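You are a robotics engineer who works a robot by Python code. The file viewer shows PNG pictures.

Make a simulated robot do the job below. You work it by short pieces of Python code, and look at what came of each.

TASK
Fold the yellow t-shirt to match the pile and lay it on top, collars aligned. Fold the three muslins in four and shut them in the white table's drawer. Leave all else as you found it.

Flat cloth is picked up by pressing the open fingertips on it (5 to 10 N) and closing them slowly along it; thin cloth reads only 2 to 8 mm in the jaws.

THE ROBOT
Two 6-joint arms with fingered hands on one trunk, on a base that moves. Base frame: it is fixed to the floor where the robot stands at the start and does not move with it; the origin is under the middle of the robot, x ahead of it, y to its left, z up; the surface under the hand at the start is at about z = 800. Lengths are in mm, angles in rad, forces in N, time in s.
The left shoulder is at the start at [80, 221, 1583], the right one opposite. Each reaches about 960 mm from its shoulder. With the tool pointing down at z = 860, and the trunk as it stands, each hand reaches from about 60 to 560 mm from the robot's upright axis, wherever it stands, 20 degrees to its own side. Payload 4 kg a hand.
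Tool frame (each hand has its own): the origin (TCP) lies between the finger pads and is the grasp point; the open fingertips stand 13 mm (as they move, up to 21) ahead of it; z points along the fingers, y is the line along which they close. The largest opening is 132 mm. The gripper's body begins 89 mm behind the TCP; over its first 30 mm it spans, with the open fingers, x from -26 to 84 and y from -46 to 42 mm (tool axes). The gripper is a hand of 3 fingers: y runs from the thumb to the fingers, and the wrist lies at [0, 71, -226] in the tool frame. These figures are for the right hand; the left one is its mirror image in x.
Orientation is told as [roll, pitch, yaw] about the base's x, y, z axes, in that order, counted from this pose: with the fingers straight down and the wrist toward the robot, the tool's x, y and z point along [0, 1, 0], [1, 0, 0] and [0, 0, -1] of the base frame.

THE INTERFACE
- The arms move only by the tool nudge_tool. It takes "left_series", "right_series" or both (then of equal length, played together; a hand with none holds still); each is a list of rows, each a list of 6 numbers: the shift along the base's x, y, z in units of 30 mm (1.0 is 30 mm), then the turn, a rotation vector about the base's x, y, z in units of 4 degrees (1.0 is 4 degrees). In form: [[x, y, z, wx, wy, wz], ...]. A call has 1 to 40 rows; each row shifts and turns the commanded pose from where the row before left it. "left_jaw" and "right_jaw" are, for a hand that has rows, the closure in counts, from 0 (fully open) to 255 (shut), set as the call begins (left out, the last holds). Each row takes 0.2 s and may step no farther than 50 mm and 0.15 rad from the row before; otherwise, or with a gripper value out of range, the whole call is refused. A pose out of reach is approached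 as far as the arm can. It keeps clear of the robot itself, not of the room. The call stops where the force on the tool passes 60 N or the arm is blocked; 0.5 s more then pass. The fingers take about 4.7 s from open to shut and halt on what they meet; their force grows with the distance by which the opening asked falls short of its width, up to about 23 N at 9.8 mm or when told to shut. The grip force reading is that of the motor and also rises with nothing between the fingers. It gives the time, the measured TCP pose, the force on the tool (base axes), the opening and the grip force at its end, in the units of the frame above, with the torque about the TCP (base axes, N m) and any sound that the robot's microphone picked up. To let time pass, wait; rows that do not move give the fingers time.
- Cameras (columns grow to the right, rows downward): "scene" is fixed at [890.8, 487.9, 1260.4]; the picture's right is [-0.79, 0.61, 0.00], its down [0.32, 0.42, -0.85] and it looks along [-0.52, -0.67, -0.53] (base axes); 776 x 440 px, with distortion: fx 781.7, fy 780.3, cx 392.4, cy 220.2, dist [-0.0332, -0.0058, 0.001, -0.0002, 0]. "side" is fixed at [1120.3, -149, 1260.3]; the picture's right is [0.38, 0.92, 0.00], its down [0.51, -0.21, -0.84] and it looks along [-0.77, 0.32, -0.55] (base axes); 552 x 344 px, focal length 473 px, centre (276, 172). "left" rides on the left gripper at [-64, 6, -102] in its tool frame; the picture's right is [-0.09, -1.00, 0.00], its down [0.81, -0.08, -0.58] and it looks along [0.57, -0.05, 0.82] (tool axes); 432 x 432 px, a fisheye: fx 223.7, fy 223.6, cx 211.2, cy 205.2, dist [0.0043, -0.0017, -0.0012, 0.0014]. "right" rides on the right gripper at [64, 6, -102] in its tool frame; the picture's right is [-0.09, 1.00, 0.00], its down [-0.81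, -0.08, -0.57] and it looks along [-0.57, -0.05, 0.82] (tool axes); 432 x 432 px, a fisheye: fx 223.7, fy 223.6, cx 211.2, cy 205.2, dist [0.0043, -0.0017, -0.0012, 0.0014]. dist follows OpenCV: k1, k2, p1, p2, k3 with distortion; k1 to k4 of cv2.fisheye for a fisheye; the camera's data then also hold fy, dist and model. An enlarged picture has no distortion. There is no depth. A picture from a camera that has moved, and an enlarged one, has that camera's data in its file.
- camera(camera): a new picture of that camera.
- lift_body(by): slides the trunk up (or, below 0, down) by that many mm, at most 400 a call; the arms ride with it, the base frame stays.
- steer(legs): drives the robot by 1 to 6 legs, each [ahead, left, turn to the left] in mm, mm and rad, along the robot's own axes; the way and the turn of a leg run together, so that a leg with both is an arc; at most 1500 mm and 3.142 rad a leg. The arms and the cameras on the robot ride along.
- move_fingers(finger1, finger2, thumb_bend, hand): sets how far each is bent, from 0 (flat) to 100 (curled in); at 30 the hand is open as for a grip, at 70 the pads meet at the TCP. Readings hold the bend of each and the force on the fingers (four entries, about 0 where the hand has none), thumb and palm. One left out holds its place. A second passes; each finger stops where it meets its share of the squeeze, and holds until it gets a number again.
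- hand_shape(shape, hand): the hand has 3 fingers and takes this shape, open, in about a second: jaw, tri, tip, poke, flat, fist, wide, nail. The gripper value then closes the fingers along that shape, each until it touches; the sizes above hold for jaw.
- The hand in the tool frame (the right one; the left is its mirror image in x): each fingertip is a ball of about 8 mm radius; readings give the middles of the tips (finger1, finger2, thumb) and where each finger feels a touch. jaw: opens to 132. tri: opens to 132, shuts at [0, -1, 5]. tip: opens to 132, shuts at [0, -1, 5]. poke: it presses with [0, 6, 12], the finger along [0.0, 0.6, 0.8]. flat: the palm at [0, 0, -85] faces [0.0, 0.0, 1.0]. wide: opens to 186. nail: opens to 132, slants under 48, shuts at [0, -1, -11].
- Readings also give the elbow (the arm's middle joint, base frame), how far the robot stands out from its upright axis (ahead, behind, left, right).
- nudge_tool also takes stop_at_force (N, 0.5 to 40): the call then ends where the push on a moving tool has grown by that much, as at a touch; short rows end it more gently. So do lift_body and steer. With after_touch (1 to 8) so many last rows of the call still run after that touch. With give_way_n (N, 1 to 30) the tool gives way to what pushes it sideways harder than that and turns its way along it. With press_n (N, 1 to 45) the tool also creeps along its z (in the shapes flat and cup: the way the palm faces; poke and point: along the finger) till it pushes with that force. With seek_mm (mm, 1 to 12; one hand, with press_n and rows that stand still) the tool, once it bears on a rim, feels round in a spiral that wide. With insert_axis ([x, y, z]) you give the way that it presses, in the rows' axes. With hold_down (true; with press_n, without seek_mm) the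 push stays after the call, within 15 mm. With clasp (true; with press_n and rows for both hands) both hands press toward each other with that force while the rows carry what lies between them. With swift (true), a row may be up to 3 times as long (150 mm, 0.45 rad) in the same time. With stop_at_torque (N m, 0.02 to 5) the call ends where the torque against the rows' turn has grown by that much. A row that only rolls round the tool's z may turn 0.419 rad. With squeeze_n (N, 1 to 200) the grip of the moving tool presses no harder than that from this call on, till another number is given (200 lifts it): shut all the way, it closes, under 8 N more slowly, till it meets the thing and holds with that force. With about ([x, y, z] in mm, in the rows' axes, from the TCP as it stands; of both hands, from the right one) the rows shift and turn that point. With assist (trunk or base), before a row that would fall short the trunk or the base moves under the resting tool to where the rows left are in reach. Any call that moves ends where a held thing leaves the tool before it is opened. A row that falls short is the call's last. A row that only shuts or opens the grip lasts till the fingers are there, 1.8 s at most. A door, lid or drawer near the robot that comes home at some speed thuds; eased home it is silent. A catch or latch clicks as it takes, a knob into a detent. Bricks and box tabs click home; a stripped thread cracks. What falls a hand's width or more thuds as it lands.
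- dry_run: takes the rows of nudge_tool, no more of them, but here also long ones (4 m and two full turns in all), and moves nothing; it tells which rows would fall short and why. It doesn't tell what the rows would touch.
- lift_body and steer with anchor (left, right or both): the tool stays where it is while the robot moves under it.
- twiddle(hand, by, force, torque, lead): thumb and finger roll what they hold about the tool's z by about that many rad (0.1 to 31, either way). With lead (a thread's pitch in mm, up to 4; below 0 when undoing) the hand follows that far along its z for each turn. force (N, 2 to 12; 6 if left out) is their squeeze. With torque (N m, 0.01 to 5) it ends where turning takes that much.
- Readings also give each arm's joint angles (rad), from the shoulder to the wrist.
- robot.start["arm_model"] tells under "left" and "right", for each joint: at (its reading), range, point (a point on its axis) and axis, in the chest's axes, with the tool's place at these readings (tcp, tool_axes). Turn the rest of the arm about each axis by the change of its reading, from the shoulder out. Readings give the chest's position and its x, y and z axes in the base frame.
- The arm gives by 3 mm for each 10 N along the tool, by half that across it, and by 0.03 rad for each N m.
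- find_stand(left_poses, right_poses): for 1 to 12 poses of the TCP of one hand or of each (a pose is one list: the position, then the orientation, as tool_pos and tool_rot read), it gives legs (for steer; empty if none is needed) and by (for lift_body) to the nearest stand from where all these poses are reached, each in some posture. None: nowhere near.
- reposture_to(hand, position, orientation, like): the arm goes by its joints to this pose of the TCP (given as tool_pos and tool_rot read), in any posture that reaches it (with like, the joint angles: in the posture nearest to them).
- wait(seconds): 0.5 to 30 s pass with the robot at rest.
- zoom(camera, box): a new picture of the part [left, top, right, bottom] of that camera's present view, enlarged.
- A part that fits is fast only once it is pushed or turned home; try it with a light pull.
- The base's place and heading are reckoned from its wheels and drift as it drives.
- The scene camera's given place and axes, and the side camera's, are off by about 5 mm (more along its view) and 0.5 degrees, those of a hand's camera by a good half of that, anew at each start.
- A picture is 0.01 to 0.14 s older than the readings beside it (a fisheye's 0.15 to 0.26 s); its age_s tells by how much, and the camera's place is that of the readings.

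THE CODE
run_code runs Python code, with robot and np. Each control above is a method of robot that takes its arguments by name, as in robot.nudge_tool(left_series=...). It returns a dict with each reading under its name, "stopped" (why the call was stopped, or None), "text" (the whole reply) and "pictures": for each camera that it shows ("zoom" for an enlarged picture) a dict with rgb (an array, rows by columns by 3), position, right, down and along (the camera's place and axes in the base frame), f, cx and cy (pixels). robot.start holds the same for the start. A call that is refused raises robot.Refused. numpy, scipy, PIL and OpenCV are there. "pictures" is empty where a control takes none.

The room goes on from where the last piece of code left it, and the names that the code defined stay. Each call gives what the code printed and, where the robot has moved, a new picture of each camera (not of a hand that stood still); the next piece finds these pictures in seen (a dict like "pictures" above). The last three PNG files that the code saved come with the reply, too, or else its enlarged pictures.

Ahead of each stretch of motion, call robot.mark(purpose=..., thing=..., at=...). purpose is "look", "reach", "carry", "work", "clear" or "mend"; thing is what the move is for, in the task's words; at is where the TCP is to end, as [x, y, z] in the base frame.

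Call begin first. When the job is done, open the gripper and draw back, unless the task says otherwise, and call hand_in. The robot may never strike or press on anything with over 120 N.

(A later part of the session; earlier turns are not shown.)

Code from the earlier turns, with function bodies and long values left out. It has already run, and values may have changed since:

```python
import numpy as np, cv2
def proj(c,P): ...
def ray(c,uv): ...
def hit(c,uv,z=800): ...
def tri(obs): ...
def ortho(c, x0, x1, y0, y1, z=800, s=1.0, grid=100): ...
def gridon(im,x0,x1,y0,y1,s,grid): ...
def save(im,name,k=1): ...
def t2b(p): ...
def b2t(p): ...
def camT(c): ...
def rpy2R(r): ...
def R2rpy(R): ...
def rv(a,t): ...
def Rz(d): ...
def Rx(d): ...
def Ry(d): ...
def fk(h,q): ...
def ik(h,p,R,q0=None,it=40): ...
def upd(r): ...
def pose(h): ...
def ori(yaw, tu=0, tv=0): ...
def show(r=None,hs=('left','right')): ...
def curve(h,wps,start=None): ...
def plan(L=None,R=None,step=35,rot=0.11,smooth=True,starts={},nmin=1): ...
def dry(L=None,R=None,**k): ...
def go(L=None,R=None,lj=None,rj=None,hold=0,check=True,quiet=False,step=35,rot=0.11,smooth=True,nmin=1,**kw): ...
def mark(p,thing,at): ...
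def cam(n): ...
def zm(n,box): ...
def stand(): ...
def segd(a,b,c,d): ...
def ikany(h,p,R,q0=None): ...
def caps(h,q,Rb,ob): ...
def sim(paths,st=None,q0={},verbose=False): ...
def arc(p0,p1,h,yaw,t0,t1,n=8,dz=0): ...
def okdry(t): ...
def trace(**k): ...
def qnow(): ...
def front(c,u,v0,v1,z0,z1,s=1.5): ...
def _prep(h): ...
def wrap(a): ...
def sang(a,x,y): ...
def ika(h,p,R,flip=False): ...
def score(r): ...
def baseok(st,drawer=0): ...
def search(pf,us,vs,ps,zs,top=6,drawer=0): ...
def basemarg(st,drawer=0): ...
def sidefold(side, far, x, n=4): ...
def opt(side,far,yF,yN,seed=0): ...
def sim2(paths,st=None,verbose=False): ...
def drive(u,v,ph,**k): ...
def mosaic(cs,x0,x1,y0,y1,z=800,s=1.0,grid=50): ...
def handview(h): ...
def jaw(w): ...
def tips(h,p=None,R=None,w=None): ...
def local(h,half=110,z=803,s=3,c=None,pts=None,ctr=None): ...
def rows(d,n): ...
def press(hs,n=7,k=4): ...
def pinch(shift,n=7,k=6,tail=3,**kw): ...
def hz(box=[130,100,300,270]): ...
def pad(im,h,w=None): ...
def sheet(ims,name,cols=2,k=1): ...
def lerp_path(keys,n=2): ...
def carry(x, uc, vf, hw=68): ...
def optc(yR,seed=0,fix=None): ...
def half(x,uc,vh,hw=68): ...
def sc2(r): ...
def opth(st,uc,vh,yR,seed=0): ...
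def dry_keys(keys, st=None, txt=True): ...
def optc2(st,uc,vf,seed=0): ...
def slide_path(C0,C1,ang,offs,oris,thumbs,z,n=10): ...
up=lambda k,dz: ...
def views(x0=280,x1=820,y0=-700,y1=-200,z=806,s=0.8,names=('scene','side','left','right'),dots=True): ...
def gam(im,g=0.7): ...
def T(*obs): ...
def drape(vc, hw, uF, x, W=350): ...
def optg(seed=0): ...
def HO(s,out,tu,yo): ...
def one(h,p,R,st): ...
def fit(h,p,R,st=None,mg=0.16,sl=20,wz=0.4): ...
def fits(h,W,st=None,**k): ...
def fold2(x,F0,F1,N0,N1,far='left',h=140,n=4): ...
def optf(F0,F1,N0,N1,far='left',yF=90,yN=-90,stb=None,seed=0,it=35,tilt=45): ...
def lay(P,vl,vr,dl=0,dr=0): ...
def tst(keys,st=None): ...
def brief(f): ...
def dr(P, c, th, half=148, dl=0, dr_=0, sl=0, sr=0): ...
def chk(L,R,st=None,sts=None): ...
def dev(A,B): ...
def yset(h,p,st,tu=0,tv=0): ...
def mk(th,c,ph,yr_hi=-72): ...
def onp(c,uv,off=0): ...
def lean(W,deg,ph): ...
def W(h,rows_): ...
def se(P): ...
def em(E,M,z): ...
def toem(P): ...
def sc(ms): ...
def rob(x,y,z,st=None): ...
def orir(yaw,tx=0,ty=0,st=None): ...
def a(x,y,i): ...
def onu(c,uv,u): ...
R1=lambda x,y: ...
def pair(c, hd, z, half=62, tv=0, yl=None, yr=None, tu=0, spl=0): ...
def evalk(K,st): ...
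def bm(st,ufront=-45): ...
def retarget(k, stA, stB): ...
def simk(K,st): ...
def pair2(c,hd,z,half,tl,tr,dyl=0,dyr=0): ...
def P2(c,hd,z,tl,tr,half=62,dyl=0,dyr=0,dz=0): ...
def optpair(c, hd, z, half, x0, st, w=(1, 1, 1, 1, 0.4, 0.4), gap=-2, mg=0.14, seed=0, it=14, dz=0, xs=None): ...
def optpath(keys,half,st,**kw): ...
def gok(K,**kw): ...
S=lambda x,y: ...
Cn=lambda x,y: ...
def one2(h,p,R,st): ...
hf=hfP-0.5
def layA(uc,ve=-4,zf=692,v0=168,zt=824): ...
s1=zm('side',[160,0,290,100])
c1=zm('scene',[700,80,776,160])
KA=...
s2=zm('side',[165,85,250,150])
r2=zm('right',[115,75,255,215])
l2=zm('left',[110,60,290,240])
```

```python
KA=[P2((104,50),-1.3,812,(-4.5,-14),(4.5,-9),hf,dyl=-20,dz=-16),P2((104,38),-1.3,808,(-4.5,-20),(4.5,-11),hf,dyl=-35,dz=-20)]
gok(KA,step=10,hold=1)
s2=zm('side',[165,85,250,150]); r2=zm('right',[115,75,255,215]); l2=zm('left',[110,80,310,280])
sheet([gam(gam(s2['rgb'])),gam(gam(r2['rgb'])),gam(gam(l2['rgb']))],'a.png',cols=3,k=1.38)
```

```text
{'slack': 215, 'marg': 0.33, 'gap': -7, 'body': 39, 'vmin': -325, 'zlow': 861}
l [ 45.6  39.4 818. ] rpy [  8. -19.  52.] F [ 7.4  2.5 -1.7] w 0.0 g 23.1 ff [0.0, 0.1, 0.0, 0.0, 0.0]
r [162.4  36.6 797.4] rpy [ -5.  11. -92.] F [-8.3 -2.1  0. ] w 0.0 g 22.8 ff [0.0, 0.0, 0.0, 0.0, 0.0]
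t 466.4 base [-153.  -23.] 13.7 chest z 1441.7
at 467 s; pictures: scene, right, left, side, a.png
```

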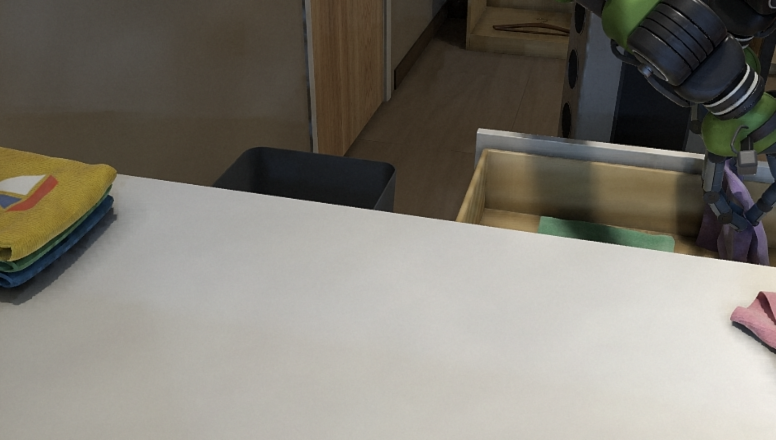

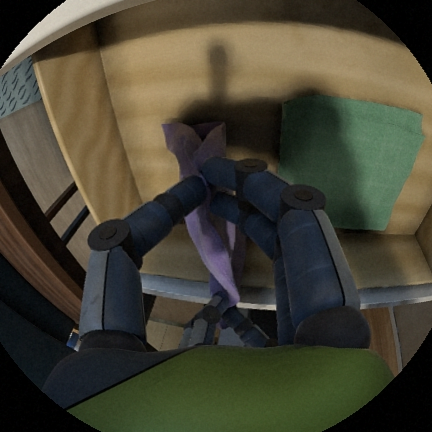

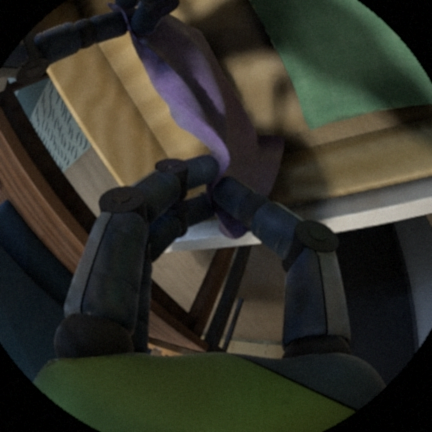

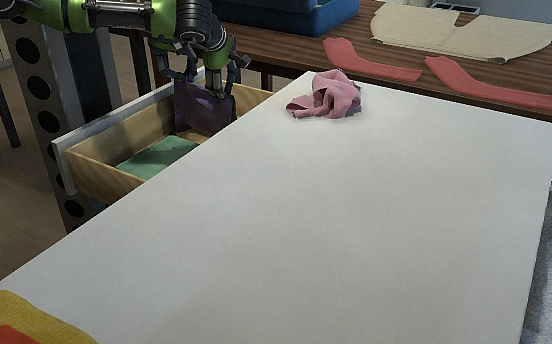

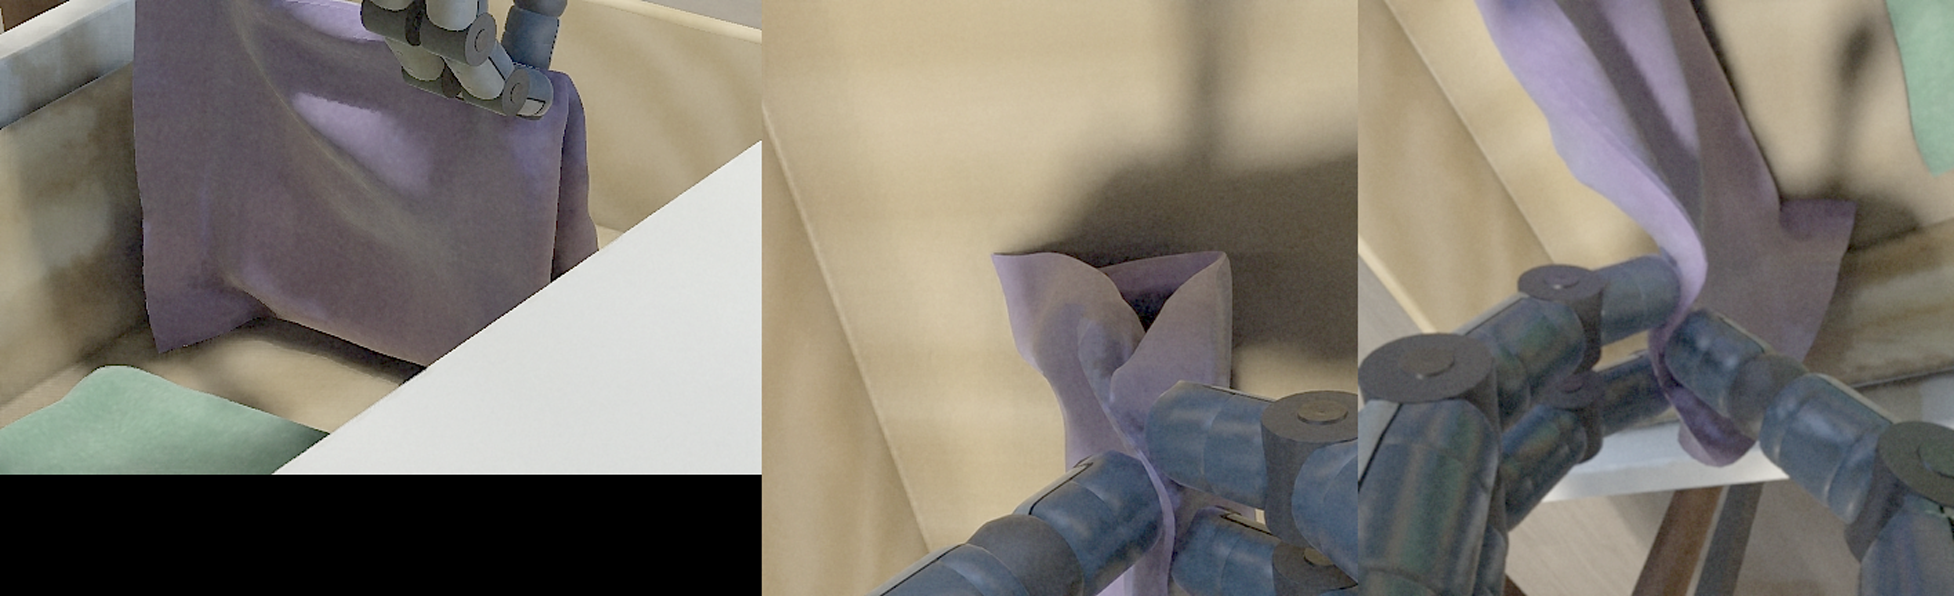

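```python
import inspect, time
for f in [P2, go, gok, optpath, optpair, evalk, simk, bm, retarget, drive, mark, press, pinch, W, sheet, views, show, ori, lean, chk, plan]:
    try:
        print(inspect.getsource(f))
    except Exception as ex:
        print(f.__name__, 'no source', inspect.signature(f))
show()
```

```text
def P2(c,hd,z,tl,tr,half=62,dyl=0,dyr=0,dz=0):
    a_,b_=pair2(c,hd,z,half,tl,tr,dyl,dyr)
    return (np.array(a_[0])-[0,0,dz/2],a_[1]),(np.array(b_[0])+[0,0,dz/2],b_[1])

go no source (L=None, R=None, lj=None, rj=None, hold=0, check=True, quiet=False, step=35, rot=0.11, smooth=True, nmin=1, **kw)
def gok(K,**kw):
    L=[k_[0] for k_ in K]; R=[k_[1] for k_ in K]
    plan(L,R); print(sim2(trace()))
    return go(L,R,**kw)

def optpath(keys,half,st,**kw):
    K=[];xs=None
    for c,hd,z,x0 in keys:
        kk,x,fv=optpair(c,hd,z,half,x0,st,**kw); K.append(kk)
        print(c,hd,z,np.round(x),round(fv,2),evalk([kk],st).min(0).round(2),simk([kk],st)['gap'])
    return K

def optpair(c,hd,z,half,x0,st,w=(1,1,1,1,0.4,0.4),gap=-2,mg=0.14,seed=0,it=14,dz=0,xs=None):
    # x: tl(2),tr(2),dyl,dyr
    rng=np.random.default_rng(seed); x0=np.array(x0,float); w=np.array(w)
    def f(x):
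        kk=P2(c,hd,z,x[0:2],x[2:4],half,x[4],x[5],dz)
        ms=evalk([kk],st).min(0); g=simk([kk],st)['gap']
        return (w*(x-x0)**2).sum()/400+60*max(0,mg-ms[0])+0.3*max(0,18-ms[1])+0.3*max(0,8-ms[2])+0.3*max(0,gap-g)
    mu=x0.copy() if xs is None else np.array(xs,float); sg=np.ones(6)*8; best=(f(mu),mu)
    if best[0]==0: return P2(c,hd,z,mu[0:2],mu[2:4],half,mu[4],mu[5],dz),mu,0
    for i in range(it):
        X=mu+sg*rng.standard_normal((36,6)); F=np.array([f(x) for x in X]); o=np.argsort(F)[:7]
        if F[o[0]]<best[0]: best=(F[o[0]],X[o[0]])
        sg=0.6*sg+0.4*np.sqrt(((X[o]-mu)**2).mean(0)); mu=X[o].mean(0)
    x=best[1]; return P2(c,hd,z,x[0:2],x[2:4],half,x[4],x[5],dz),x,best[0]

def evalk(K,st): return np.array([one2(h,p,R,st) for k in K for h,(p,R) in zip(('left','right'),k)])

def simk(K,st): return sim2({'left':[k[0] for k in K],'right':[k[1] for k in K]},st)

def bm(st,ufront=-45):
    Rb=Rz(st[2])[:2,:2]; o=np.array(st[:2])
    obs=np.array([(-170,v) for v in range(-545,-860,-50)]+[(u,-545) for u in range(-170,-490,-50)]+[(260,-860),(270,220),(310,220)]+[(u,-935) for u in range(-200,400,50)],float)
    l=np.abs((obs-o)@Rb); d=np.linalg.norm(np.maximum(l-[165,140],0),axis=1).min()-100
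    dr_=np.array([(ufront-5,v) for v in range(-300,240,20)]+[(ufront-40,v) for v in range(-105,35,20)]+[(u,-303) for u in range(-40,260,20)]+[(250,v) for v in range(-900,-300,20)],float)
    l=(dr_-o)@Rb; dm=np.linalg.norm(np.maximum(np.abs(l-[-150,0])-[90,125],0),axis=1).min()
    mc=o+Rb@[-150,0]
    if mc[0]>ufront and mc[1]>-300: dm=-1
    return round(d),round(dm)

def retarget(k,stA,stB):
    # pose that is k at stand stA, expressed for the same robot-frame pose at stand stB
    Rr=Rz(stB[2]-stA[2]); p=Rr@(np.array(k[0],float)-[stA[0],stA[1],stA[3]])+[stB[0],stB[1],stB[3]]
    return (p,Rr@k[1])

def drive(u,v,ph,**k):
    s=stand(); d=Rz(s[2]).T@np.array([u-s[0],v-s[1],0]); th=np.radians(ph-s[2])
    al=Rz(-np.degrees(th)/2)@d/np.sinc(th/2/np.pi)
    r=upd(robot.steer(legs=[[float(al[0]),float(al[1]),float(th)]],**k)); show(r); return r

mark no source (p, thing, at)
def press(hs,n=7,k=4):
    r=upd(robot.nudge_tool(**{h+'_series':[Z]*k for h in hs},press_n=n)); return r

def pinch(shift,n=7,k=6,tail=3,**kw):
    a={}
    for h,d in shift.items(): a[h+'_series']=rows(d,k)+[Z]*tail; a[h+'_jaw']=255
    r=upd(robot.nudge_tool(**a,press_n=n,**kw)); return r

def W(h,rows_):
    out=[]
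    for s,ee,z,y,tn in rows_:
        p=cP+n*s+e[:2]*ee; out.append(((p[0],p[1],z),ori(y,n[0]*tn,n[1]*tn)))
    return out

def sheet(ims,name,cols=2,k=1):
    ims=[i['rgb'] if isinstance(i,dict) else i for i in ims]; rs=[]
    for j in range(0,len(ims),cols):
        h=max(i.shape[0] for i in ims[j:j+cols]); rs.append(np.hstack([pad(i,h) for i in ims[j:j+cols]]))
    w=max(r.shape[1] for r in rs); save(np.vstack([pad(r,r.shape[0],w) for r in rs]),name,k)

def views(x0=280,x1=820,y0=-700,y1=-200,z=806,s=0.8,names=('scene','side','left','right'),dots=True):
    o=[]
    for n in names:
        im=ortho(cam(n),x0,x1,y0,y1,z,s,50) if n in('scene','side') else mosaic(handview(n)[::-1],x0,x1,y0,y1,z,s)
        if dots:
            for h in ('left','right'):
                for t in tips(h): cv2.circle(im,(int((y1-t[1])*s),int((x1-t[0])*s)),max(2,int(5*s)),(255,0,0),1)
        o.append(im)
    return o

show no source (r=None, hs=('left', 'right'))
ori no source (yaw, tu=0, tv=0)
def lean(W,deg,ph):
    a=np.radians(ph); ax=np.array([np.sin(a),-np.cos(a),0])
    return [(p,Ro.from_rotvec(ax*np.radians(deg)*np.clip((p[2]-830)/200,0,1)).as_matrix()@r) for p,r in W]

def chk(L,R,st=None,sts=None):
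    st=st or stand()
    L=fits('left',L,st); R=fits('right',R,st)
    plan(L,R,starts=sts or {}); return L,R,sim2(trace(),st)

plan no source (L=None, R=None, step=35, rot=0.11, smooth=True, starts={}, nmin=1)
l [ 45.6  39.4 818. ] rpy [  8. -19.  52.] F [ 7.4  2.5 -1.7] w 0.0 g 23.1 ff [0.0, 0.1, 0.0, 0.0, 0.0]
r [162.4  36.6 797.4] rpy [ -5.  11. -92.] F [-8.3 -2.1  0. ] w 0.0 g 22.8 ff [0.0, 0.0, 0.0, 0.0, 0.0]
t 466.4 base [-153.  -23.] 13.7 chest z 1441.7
at 467 s; pictures: none, as the robot has not moved
```

```python
ims=[cam(n) for n in ('scene','side','left','right')]
sheet(ims[:2],'a.png',2,1.4)
sheet(ims[2:],'b.png',2,2)
```

```text
at 468 s; pictures: a.png, b.png
```

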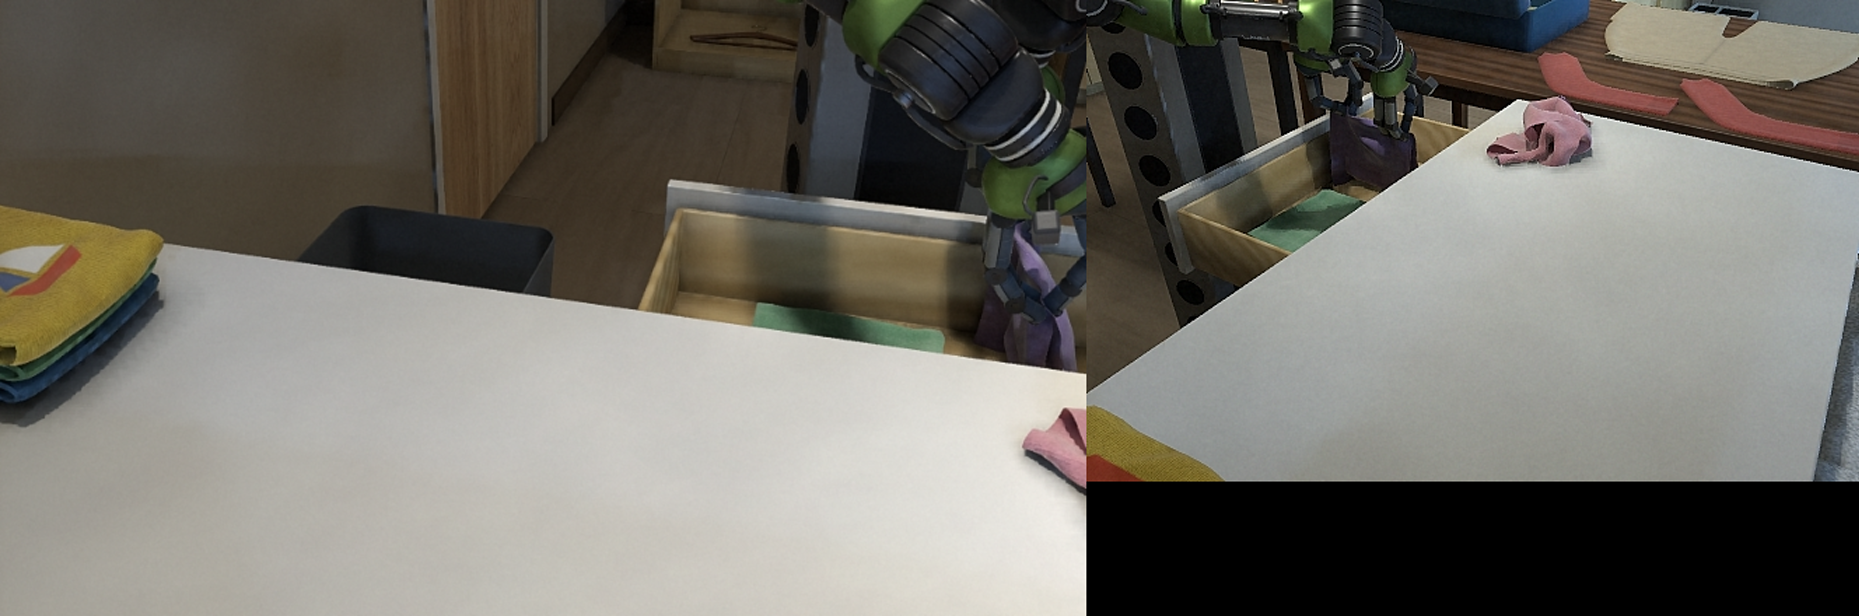

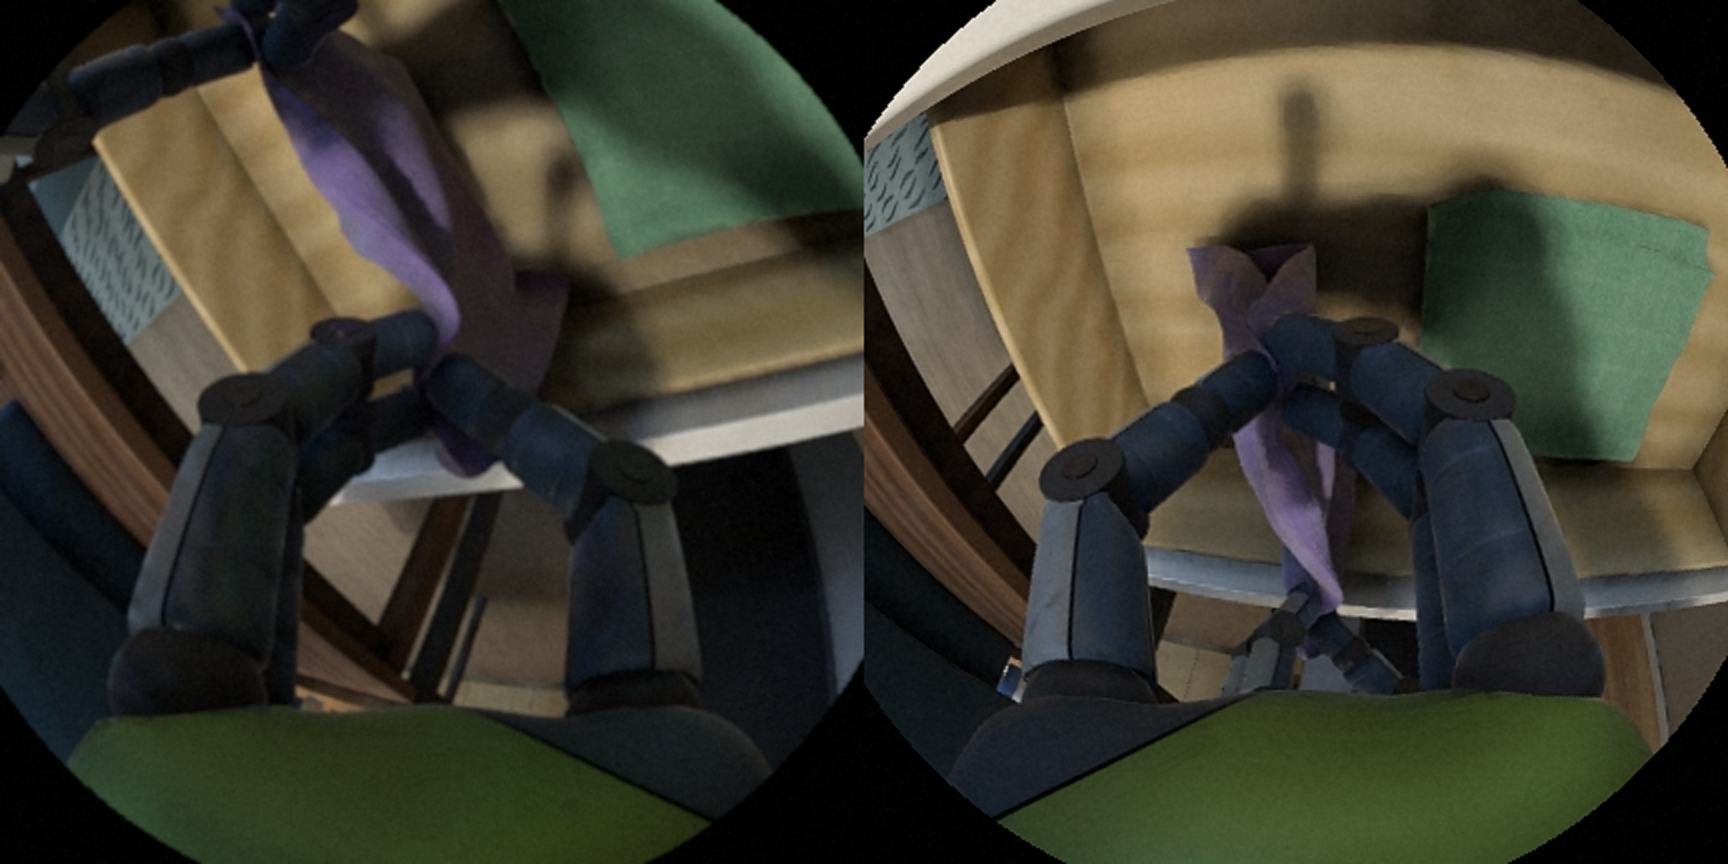

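```python
st=stand(); print(st, hf)
stB=(-159,-147,14,1442)
K0=optpath([((101,20),-1.3,875,(-5,0,4,0,0,0))],hf,st)
print('--B')
KB=optpath([((96,-245),-1.3,850,(-5,0,4,0,0,0)),((96,-215),-1.3,808,(-5,2,4,2,0,0)),((97,-160),-1.3,796,(-4,6,4,6,0,0)),((98,-107),-1.3,760,(-3,11,4,12,0,0)),((98,-62),-1.3,718,(-3,16,3.5,19,0,0)),((98,-36),-1.3,696,(-3,19,3.5,24,0,0))],hf,stB)
print(bm(st),bm(stB))
```

```text
(np.float64(-152.792559240788), np.float64(-22.97311125316477), np.float64(13.706764869077855), 1441.7) 60.22942038254605
(101, 20) -1.3 875 [-6.  0.  5. -0.  1.  1.] 0.01 [  0.35 288.39  84.46] 0
--B
(96, -245) -1.3 850 [-6.  0.  4. -1.  0.  2.] 0.01 [  0.4  245.93  18.46] -2
(96, -215) -1.3 808 [-6.  2.  5.  2.  1.  1.] 0.01 [  0.59 228.91  44.12] 0
(97, -160) -1.3 796 [-6.  6.  5.  6.  1. -1.] 0.01 [  0.67 239.2   75.69] -1
(98, -107) -1.3 760 [-5. 12.  5. 13.  2. -0.] 0.02 [  0.51 183.2   93.6 ] -1
(98, -62) -1.3 718 [-5. 17.  5. 19.  1.  1.] 0.03 [  0.42 116.53  76.05] -1
(98, -36) -1.3 696 [-6. 20.  5. 24. -1. -0.] 0.03 [ 0.44 75.37 50.13] -1
(203, 106) (123, 137)
at 468 s; pictures: none, as the robot has not moved
```

```python
mark('carry','purple muslin',[96,-245,850])
r=gok(K0,step=25)
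r=drive(-159,-147,14)
r=gok(KB[:1],step=28,hold=2)
sheet([cam('left'),cam('right')],'b.png',2,2)
sheet([zm('scene',[450,100,776,330]),zm('side',[40,40,300,220])],'a.png',2,1)
```

```text
{'slack': 218, 'marg': 0.33, 'gap': -5, 'body': 39, 'vmin': -327, 'zlow': 862}
l [ 39.4  21.7 875.4] rpy [-6.  1. 89.] F [ 3.7  1.5 -0.3] w 0.0 g 23.3 ff [0.0, 0.0, 0.0, 0.1, 0.0]
r [162.4  19.3 874.7] rpy [ -5.   0. -90.] F [-4.1 -0.8 -1.4] w 0.0 g 22.9 ff [0.0, 0.0, 0.0, 0.1, 0.1]
t 470.5 base [-153.  -23.] 13.7 chest z 1441.7 
l [  34.2 -102.7  875.3] rpy [-6.  1. 89.] F [4.  1.5 0.2] w 0.0 g 22.9 ff [0.0, 0.0, 0.0, 0.1, 0.1]
r [ 157.2 -104.7  874.7] rpy [ -5.   0. -90.] F [-4.1 -1.  -1. ] w 0.0 g 23.3 ff [0.1, 0.0, 0.0, 0.1, 0.0]
t 472.6 base [-154. -150.] 14.1 chest z 1441.7 
{'slack': 249, 'marg': 0.35, 'gap': -2, 'body': 19, 'vmin': -457, 'zlow': 916}
l [  35.8 -244.5  849.9] rpy [-6.  0. 89.] F [ 1.4  1.4 -0.2] w 0.0 g 23.0 ff [0.0, 0.1, 0.1, 0.0, 0.0]
r [ 156.7 -247.   849.9] rpy [ -4.   1. -89.] F [-1.9 -0.7 -0.9] w 0.0 g 23.2 ff [0.0, 0.1, 0.1, 0.0, 0.0]
t 475.3 base [-154. -150.] 14.1 chest z 1441.7
at 477 s; pictures: scene, right, left, side, b.png, a.png
```

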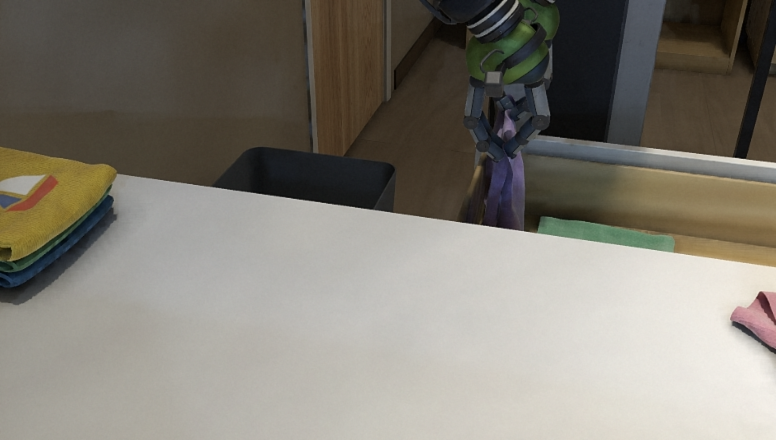

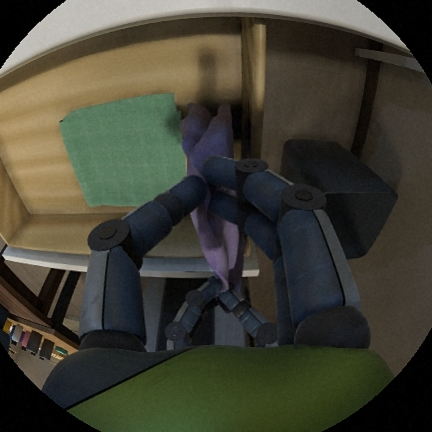

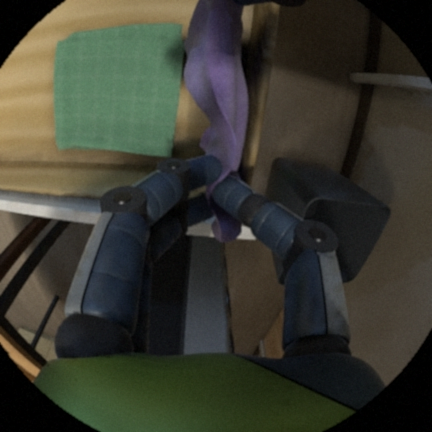

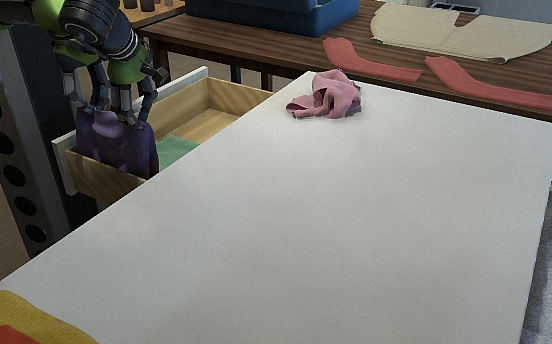

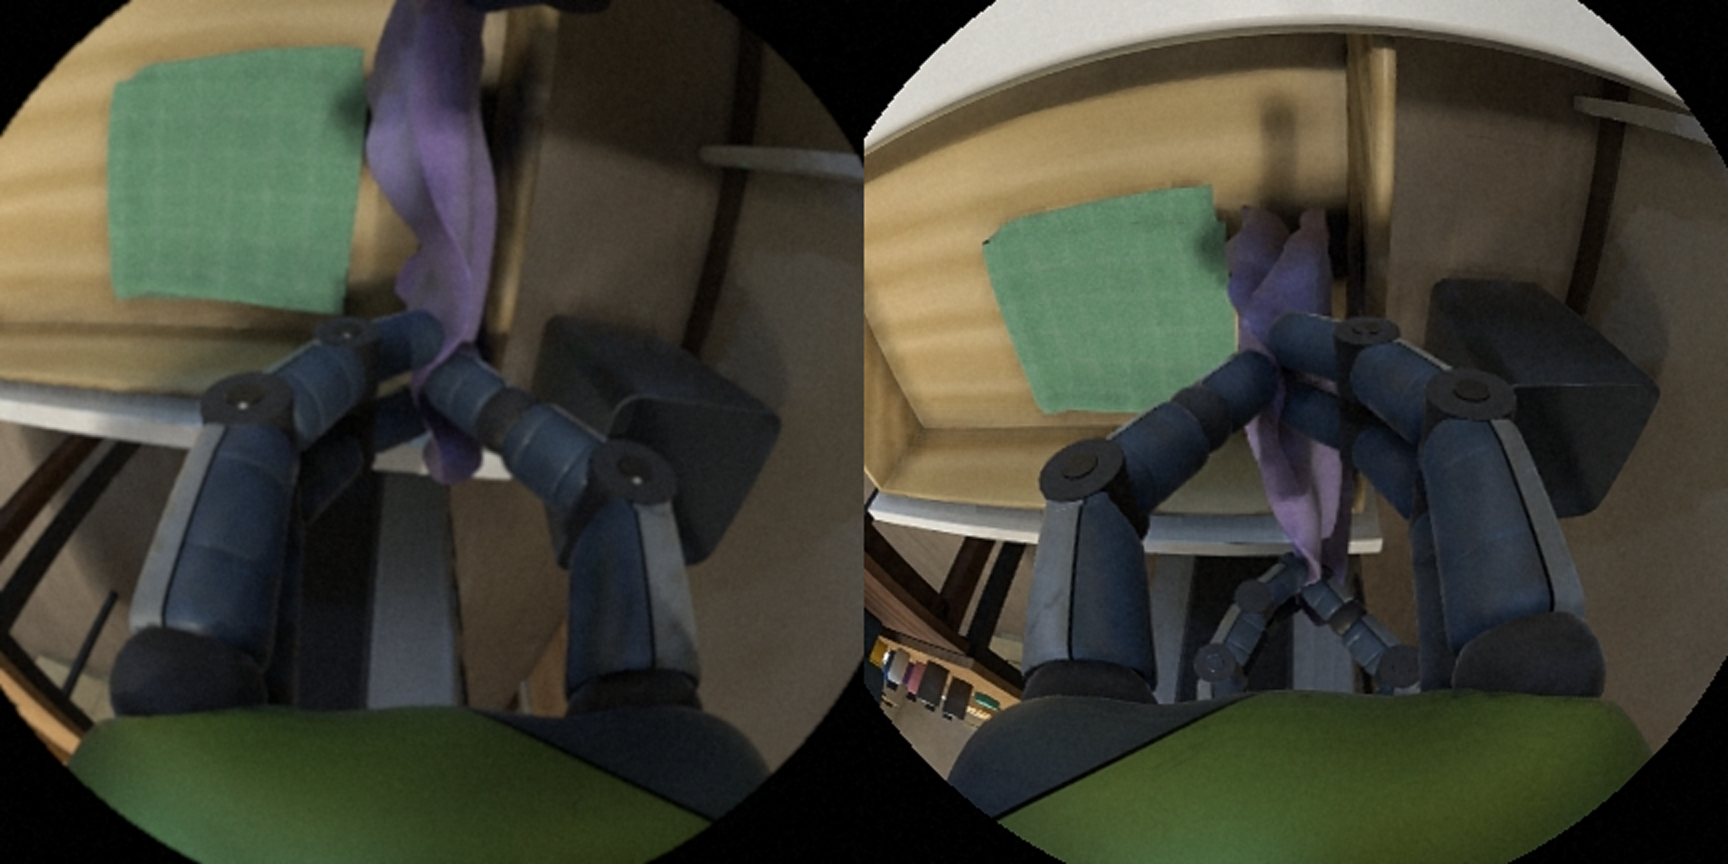

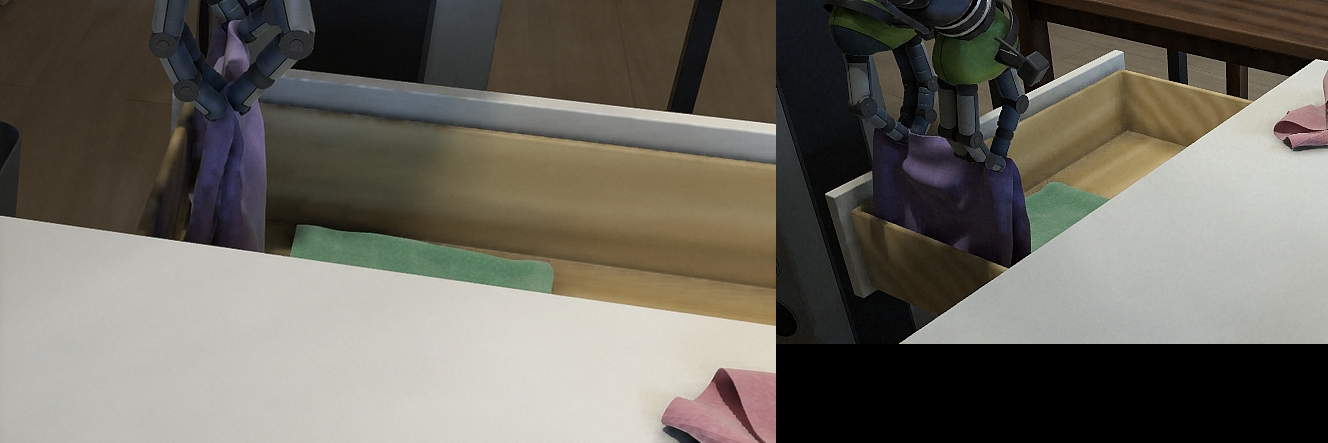

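```python
cl=cam('left'); cr=cam('right')
for nm,uv in [('g near +v',(118/2,297/2)),('g near -v',(342/2,313/2)),('g far -v',(363/2,47/2)),('g far +v',(118/2,83/2))]:
    print(nm,np.round(hit(cl,uv,660)))
for nm,uv in [('g near +v',((1045-864)/2,411/2)),('g far -v',((1211-864)/2,186/2)),('g far +v',((985-864)/2,242/2))]:
    print(nm,np.round(hit(cr,uv,660)))
print('floor/front',np.round(hit(cl,(100/2,325/2),652)),np.round(hit(cl,(330/2,322/2),652)))
for nm,uv in [('p near bottom',(398/2,285/2)),('bulge',(368/2,150/2))]:
    print(nm,np.round(hit(cl,uv,680)))
for nm,uv in [('far bottom +v',((1245-864)/2,208/2)),('far bottom -v',((1315-864)/2,210/2))]:
    print(nm,np.round(hit(cr,uv,680)))
```

```text
g near +v [  8.  -9. 660.]
g near -v [  -4. -194.  660.]
g far -v [ 179. -199.  660.]
g far +v [175. -18. 660.]
g near +v [ 10. -10. 660.]
g far -v [ 180. -200.  660.]
g far +v [175. -19. 660.]
floor/front [-18.  22. 652.] [ -14. -184.  652.]
p near bottom [  23. -232.  680.]
bulge [ 107. -209.  680.]
far bottom +v [ 168. -222.  680.]
far bottom -v [ 163. -264.  680.]
at 477 s; pictures: none, as the robot has not moved
```

```python
mark('carry','purple muslin',[98,-36,696])
r=gok(KB[1:3],step=18)
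sheet([cam('left'),cam('right')],'b.png',2,2)
sheet([zm('scene',[450,100,776,330]),zm('side',[40,40,300,220])],'a.png',2,1)
```

```text
{'slack': 232, 'marg': 0.41, 'gap': -1, 'body': 19, 'vmin': -457, 'zlow': 862}
l [  36.9 -157.8  796.1] rpy [-6.  6. 90.] F [ 1.5  0.7 -0.5] w 0.0 g 23.0 ff [0.0, 0.0, 0.1, 0.1, 0.0]
r [ 157.4 -161.2  796.4] rpy [ -4.  -6. -92.] F [-1.4 -1.2 -0.5] w 0.0 g 22.8 ff [0.0, 0.1, 0.0, 0.0, 0.0]
t 478.8 base [-154. -150.] 14.1 chest z 1441.7
at 479 s; pictures: scene, right, left, side, b.png, a.png
```

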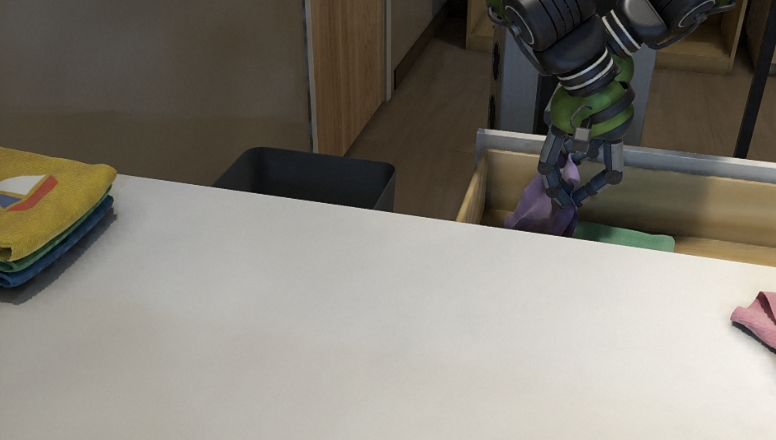

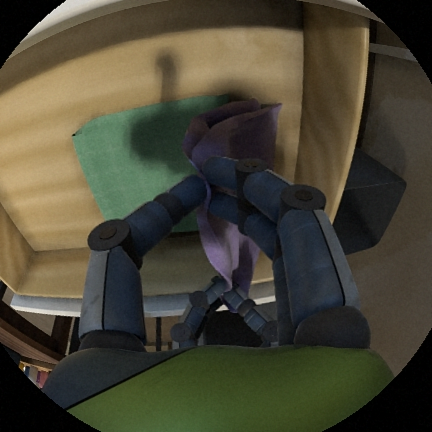

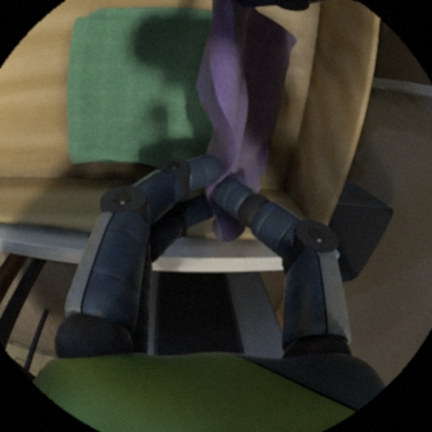

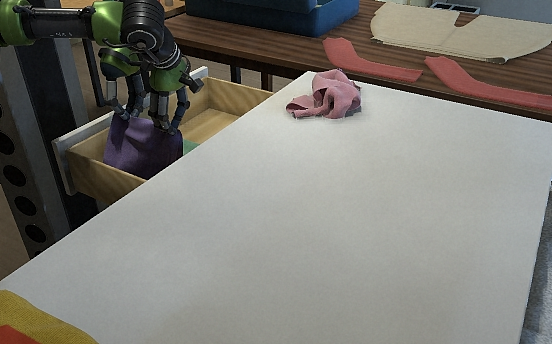

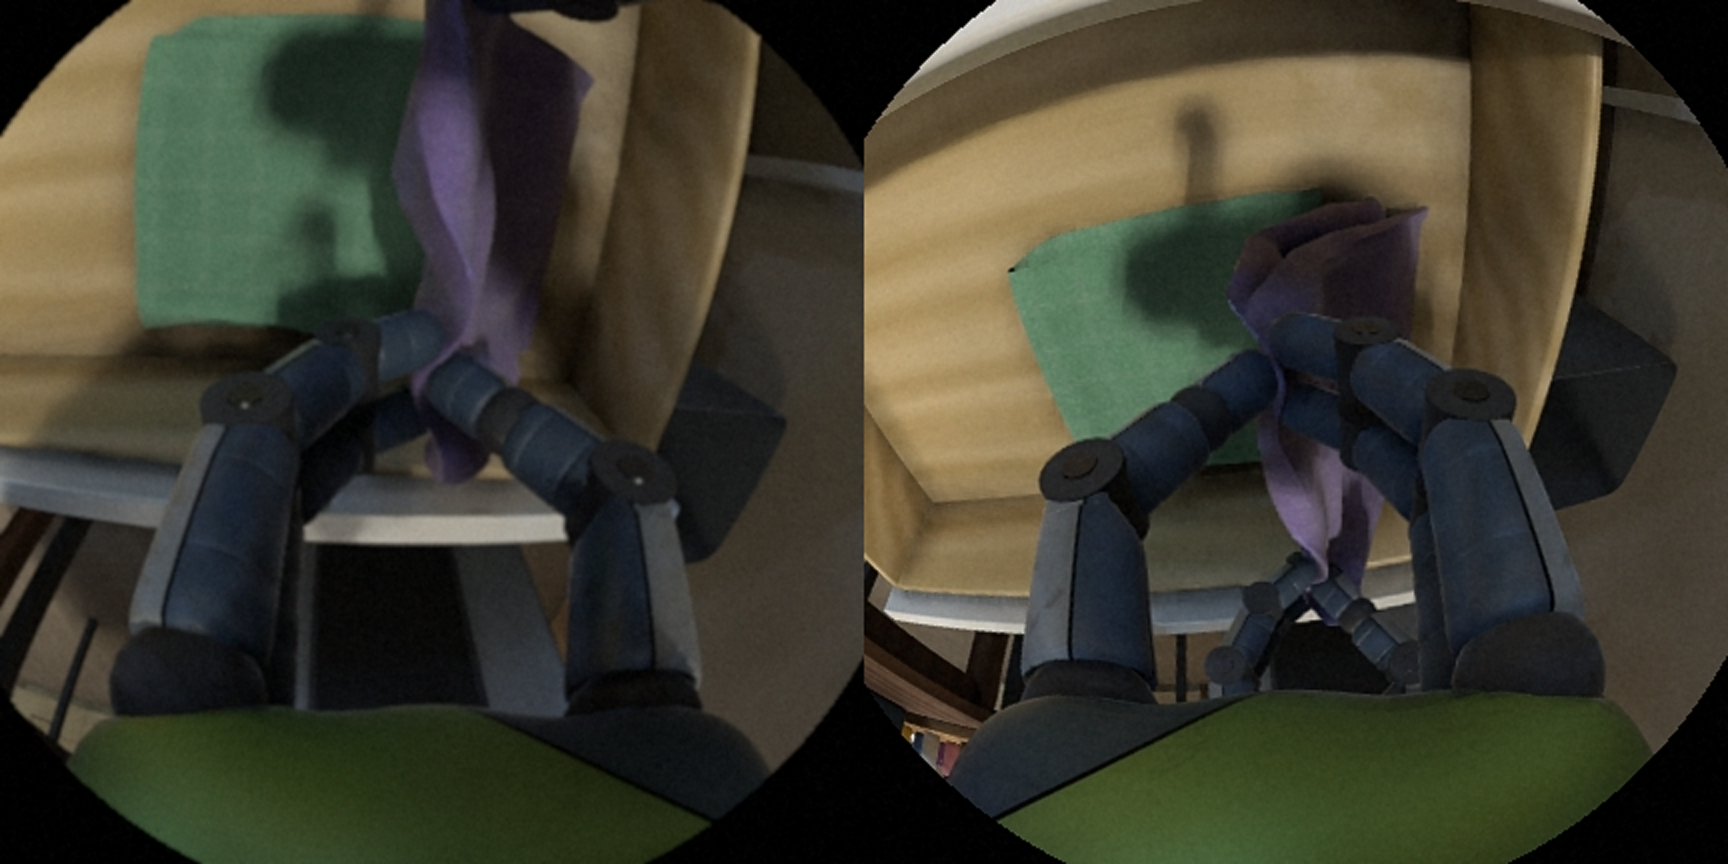

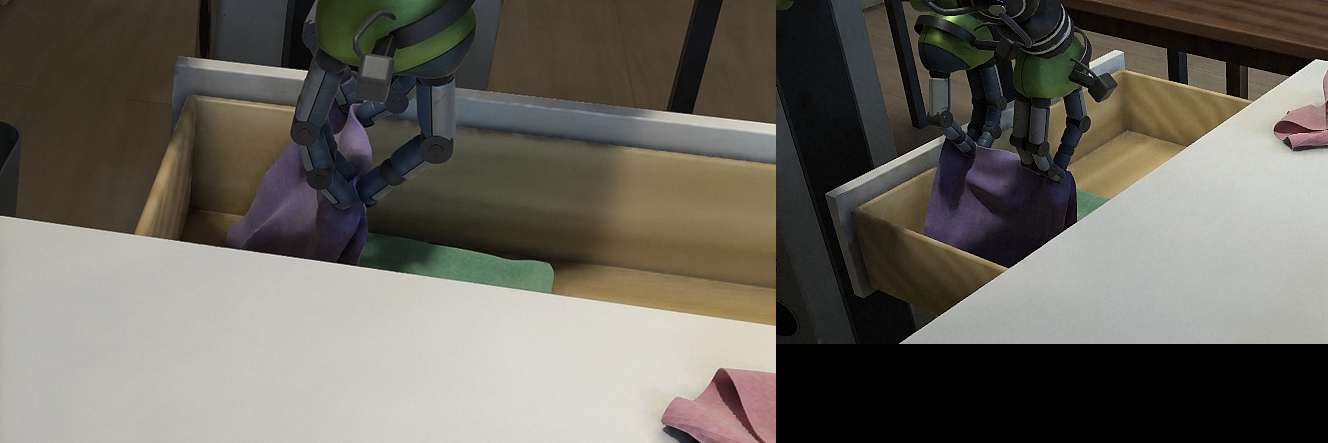

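```python
cl=cam('left'); cr=cam('right')
for nm,uv in [('top far',((1425-864)/2,208/2)),('low far',((1378-864)/2,200/2)),('green far',((1320-864)/2,190/2))]:
    print(nm,np.round(hit(cr,uv,660)))
for nm,uv in [('top far',(592/2,78/2)),('near',(522/2,375/2))]:
    print(nm,np.round(hit(cl,uv,660)))
sheet([gam(zm('right',[150,70,300,220])['rgb']),gam(zm('left',[150,0,330,200])['rgb'])],'a.png',2,1)
```

```text
top far [ 166. -255.  660.]
low far [ 172. -228.  660.]
green far [ 181. -197.  660.]
top far [ 167. -257.  660.]
near [ -21. -243.  660.]
at 479 s; pictures: a.png
```

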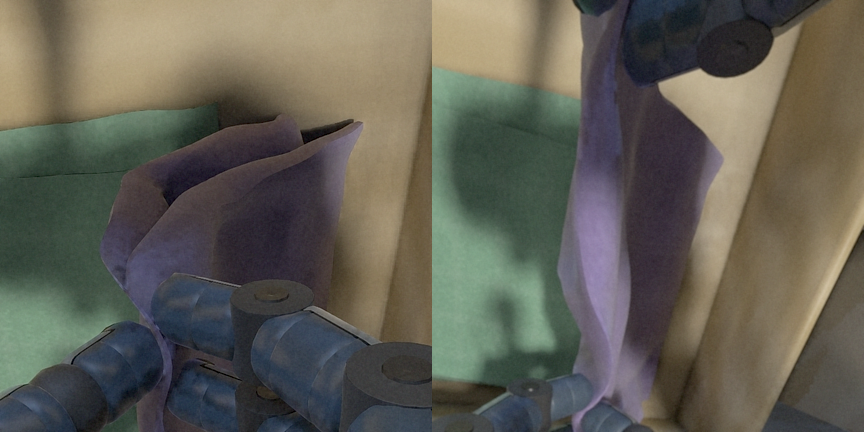

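```python
st=stand()
K=optpath([((100,-98),-1.3,794,(-4,9,4,10,0,0)),((100,-68),-1.3,756,(-4,14,4,16,0,0)),((99,-46),-1.3,718,(-4,17,4,21,0,0)),((99,-34),-1.3,697,(-4,19,4,24,0,0))],hf,st)
r=gok(K[:3],step=18)
r=gok(K[3:],step=8,stop_at_force=7)
sheet([cam('left'),cam('right')],'b.png',2,2)
sheet([zm('scene',[450,100,776,330]),zm('side',[40,40,300,220])],'a.png',2,1)
```

```text
(100, -98) -1.3 794 [-5. 10.  5. 10.  2. -0.] 0.01 [  0.49 211.37  93.14] -2
(100, -68) -1.3 756 [-5. 14.  5. 15.  1.  2.] 0.01 [  0.43 157.4   82.97] -2
(99, -46) -1.3 718 [-5. 17.  5. 21.  2. -0.] 0.01 [  0.4  106.57  62.12] -2
(99, -34) -1.3 697 [-5. 19.  5. 24.  2. -0.] 0.01 [ 0.41 76.45 47.95] -2
{'slack': 107, 'marg': 0.47, 'gap': -2, 'body': 39, 'vmin': -458, 'zlow': 777}
l [ 38.7 -44.2 717.9] rpy [-5. 18. 90.] F [ 1.4  1.6 -0.3] w 0.0 g 23.4 ff [0.0, 0.1, 0.0, 0.1, 0.0]
r [159.1 -46.5 717.3] rpy [ -5. -21. -91.] F [-1.4 -0.9  0.4] w 0.0 g 23.3 ff [0.1, 0.0, 0.1, 0.0, 0.1]
t 481.6 base [-154. -150.] 14.1 chest z 1441.7 
{'slack': 77, 'marg': 0.44, 'gap': -2, 'body': 49, 'vmin': -400, 'zlow': 754}
l [ 38.9 -33.4 696.7] rpy [-5. 19. 90.] F [1.  1.6 0.2] w 0.0 g 22.7 ff [0.0, 0.0, 0.1, 0.0, 0.0]
r [158.6 -35.9 696.8] rpy [ -5. -24. -91.] F [-0.6 -0.6  0.8] w 0.0 g 23.6 ff [0.0, 0.1, 0.0, 0.0, 0.0]
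t 483.7 base [-154. -150.] 14.1 chest z 1441.7
at 484 s; pictures: scene, right, left, side, b.png, a.png
```

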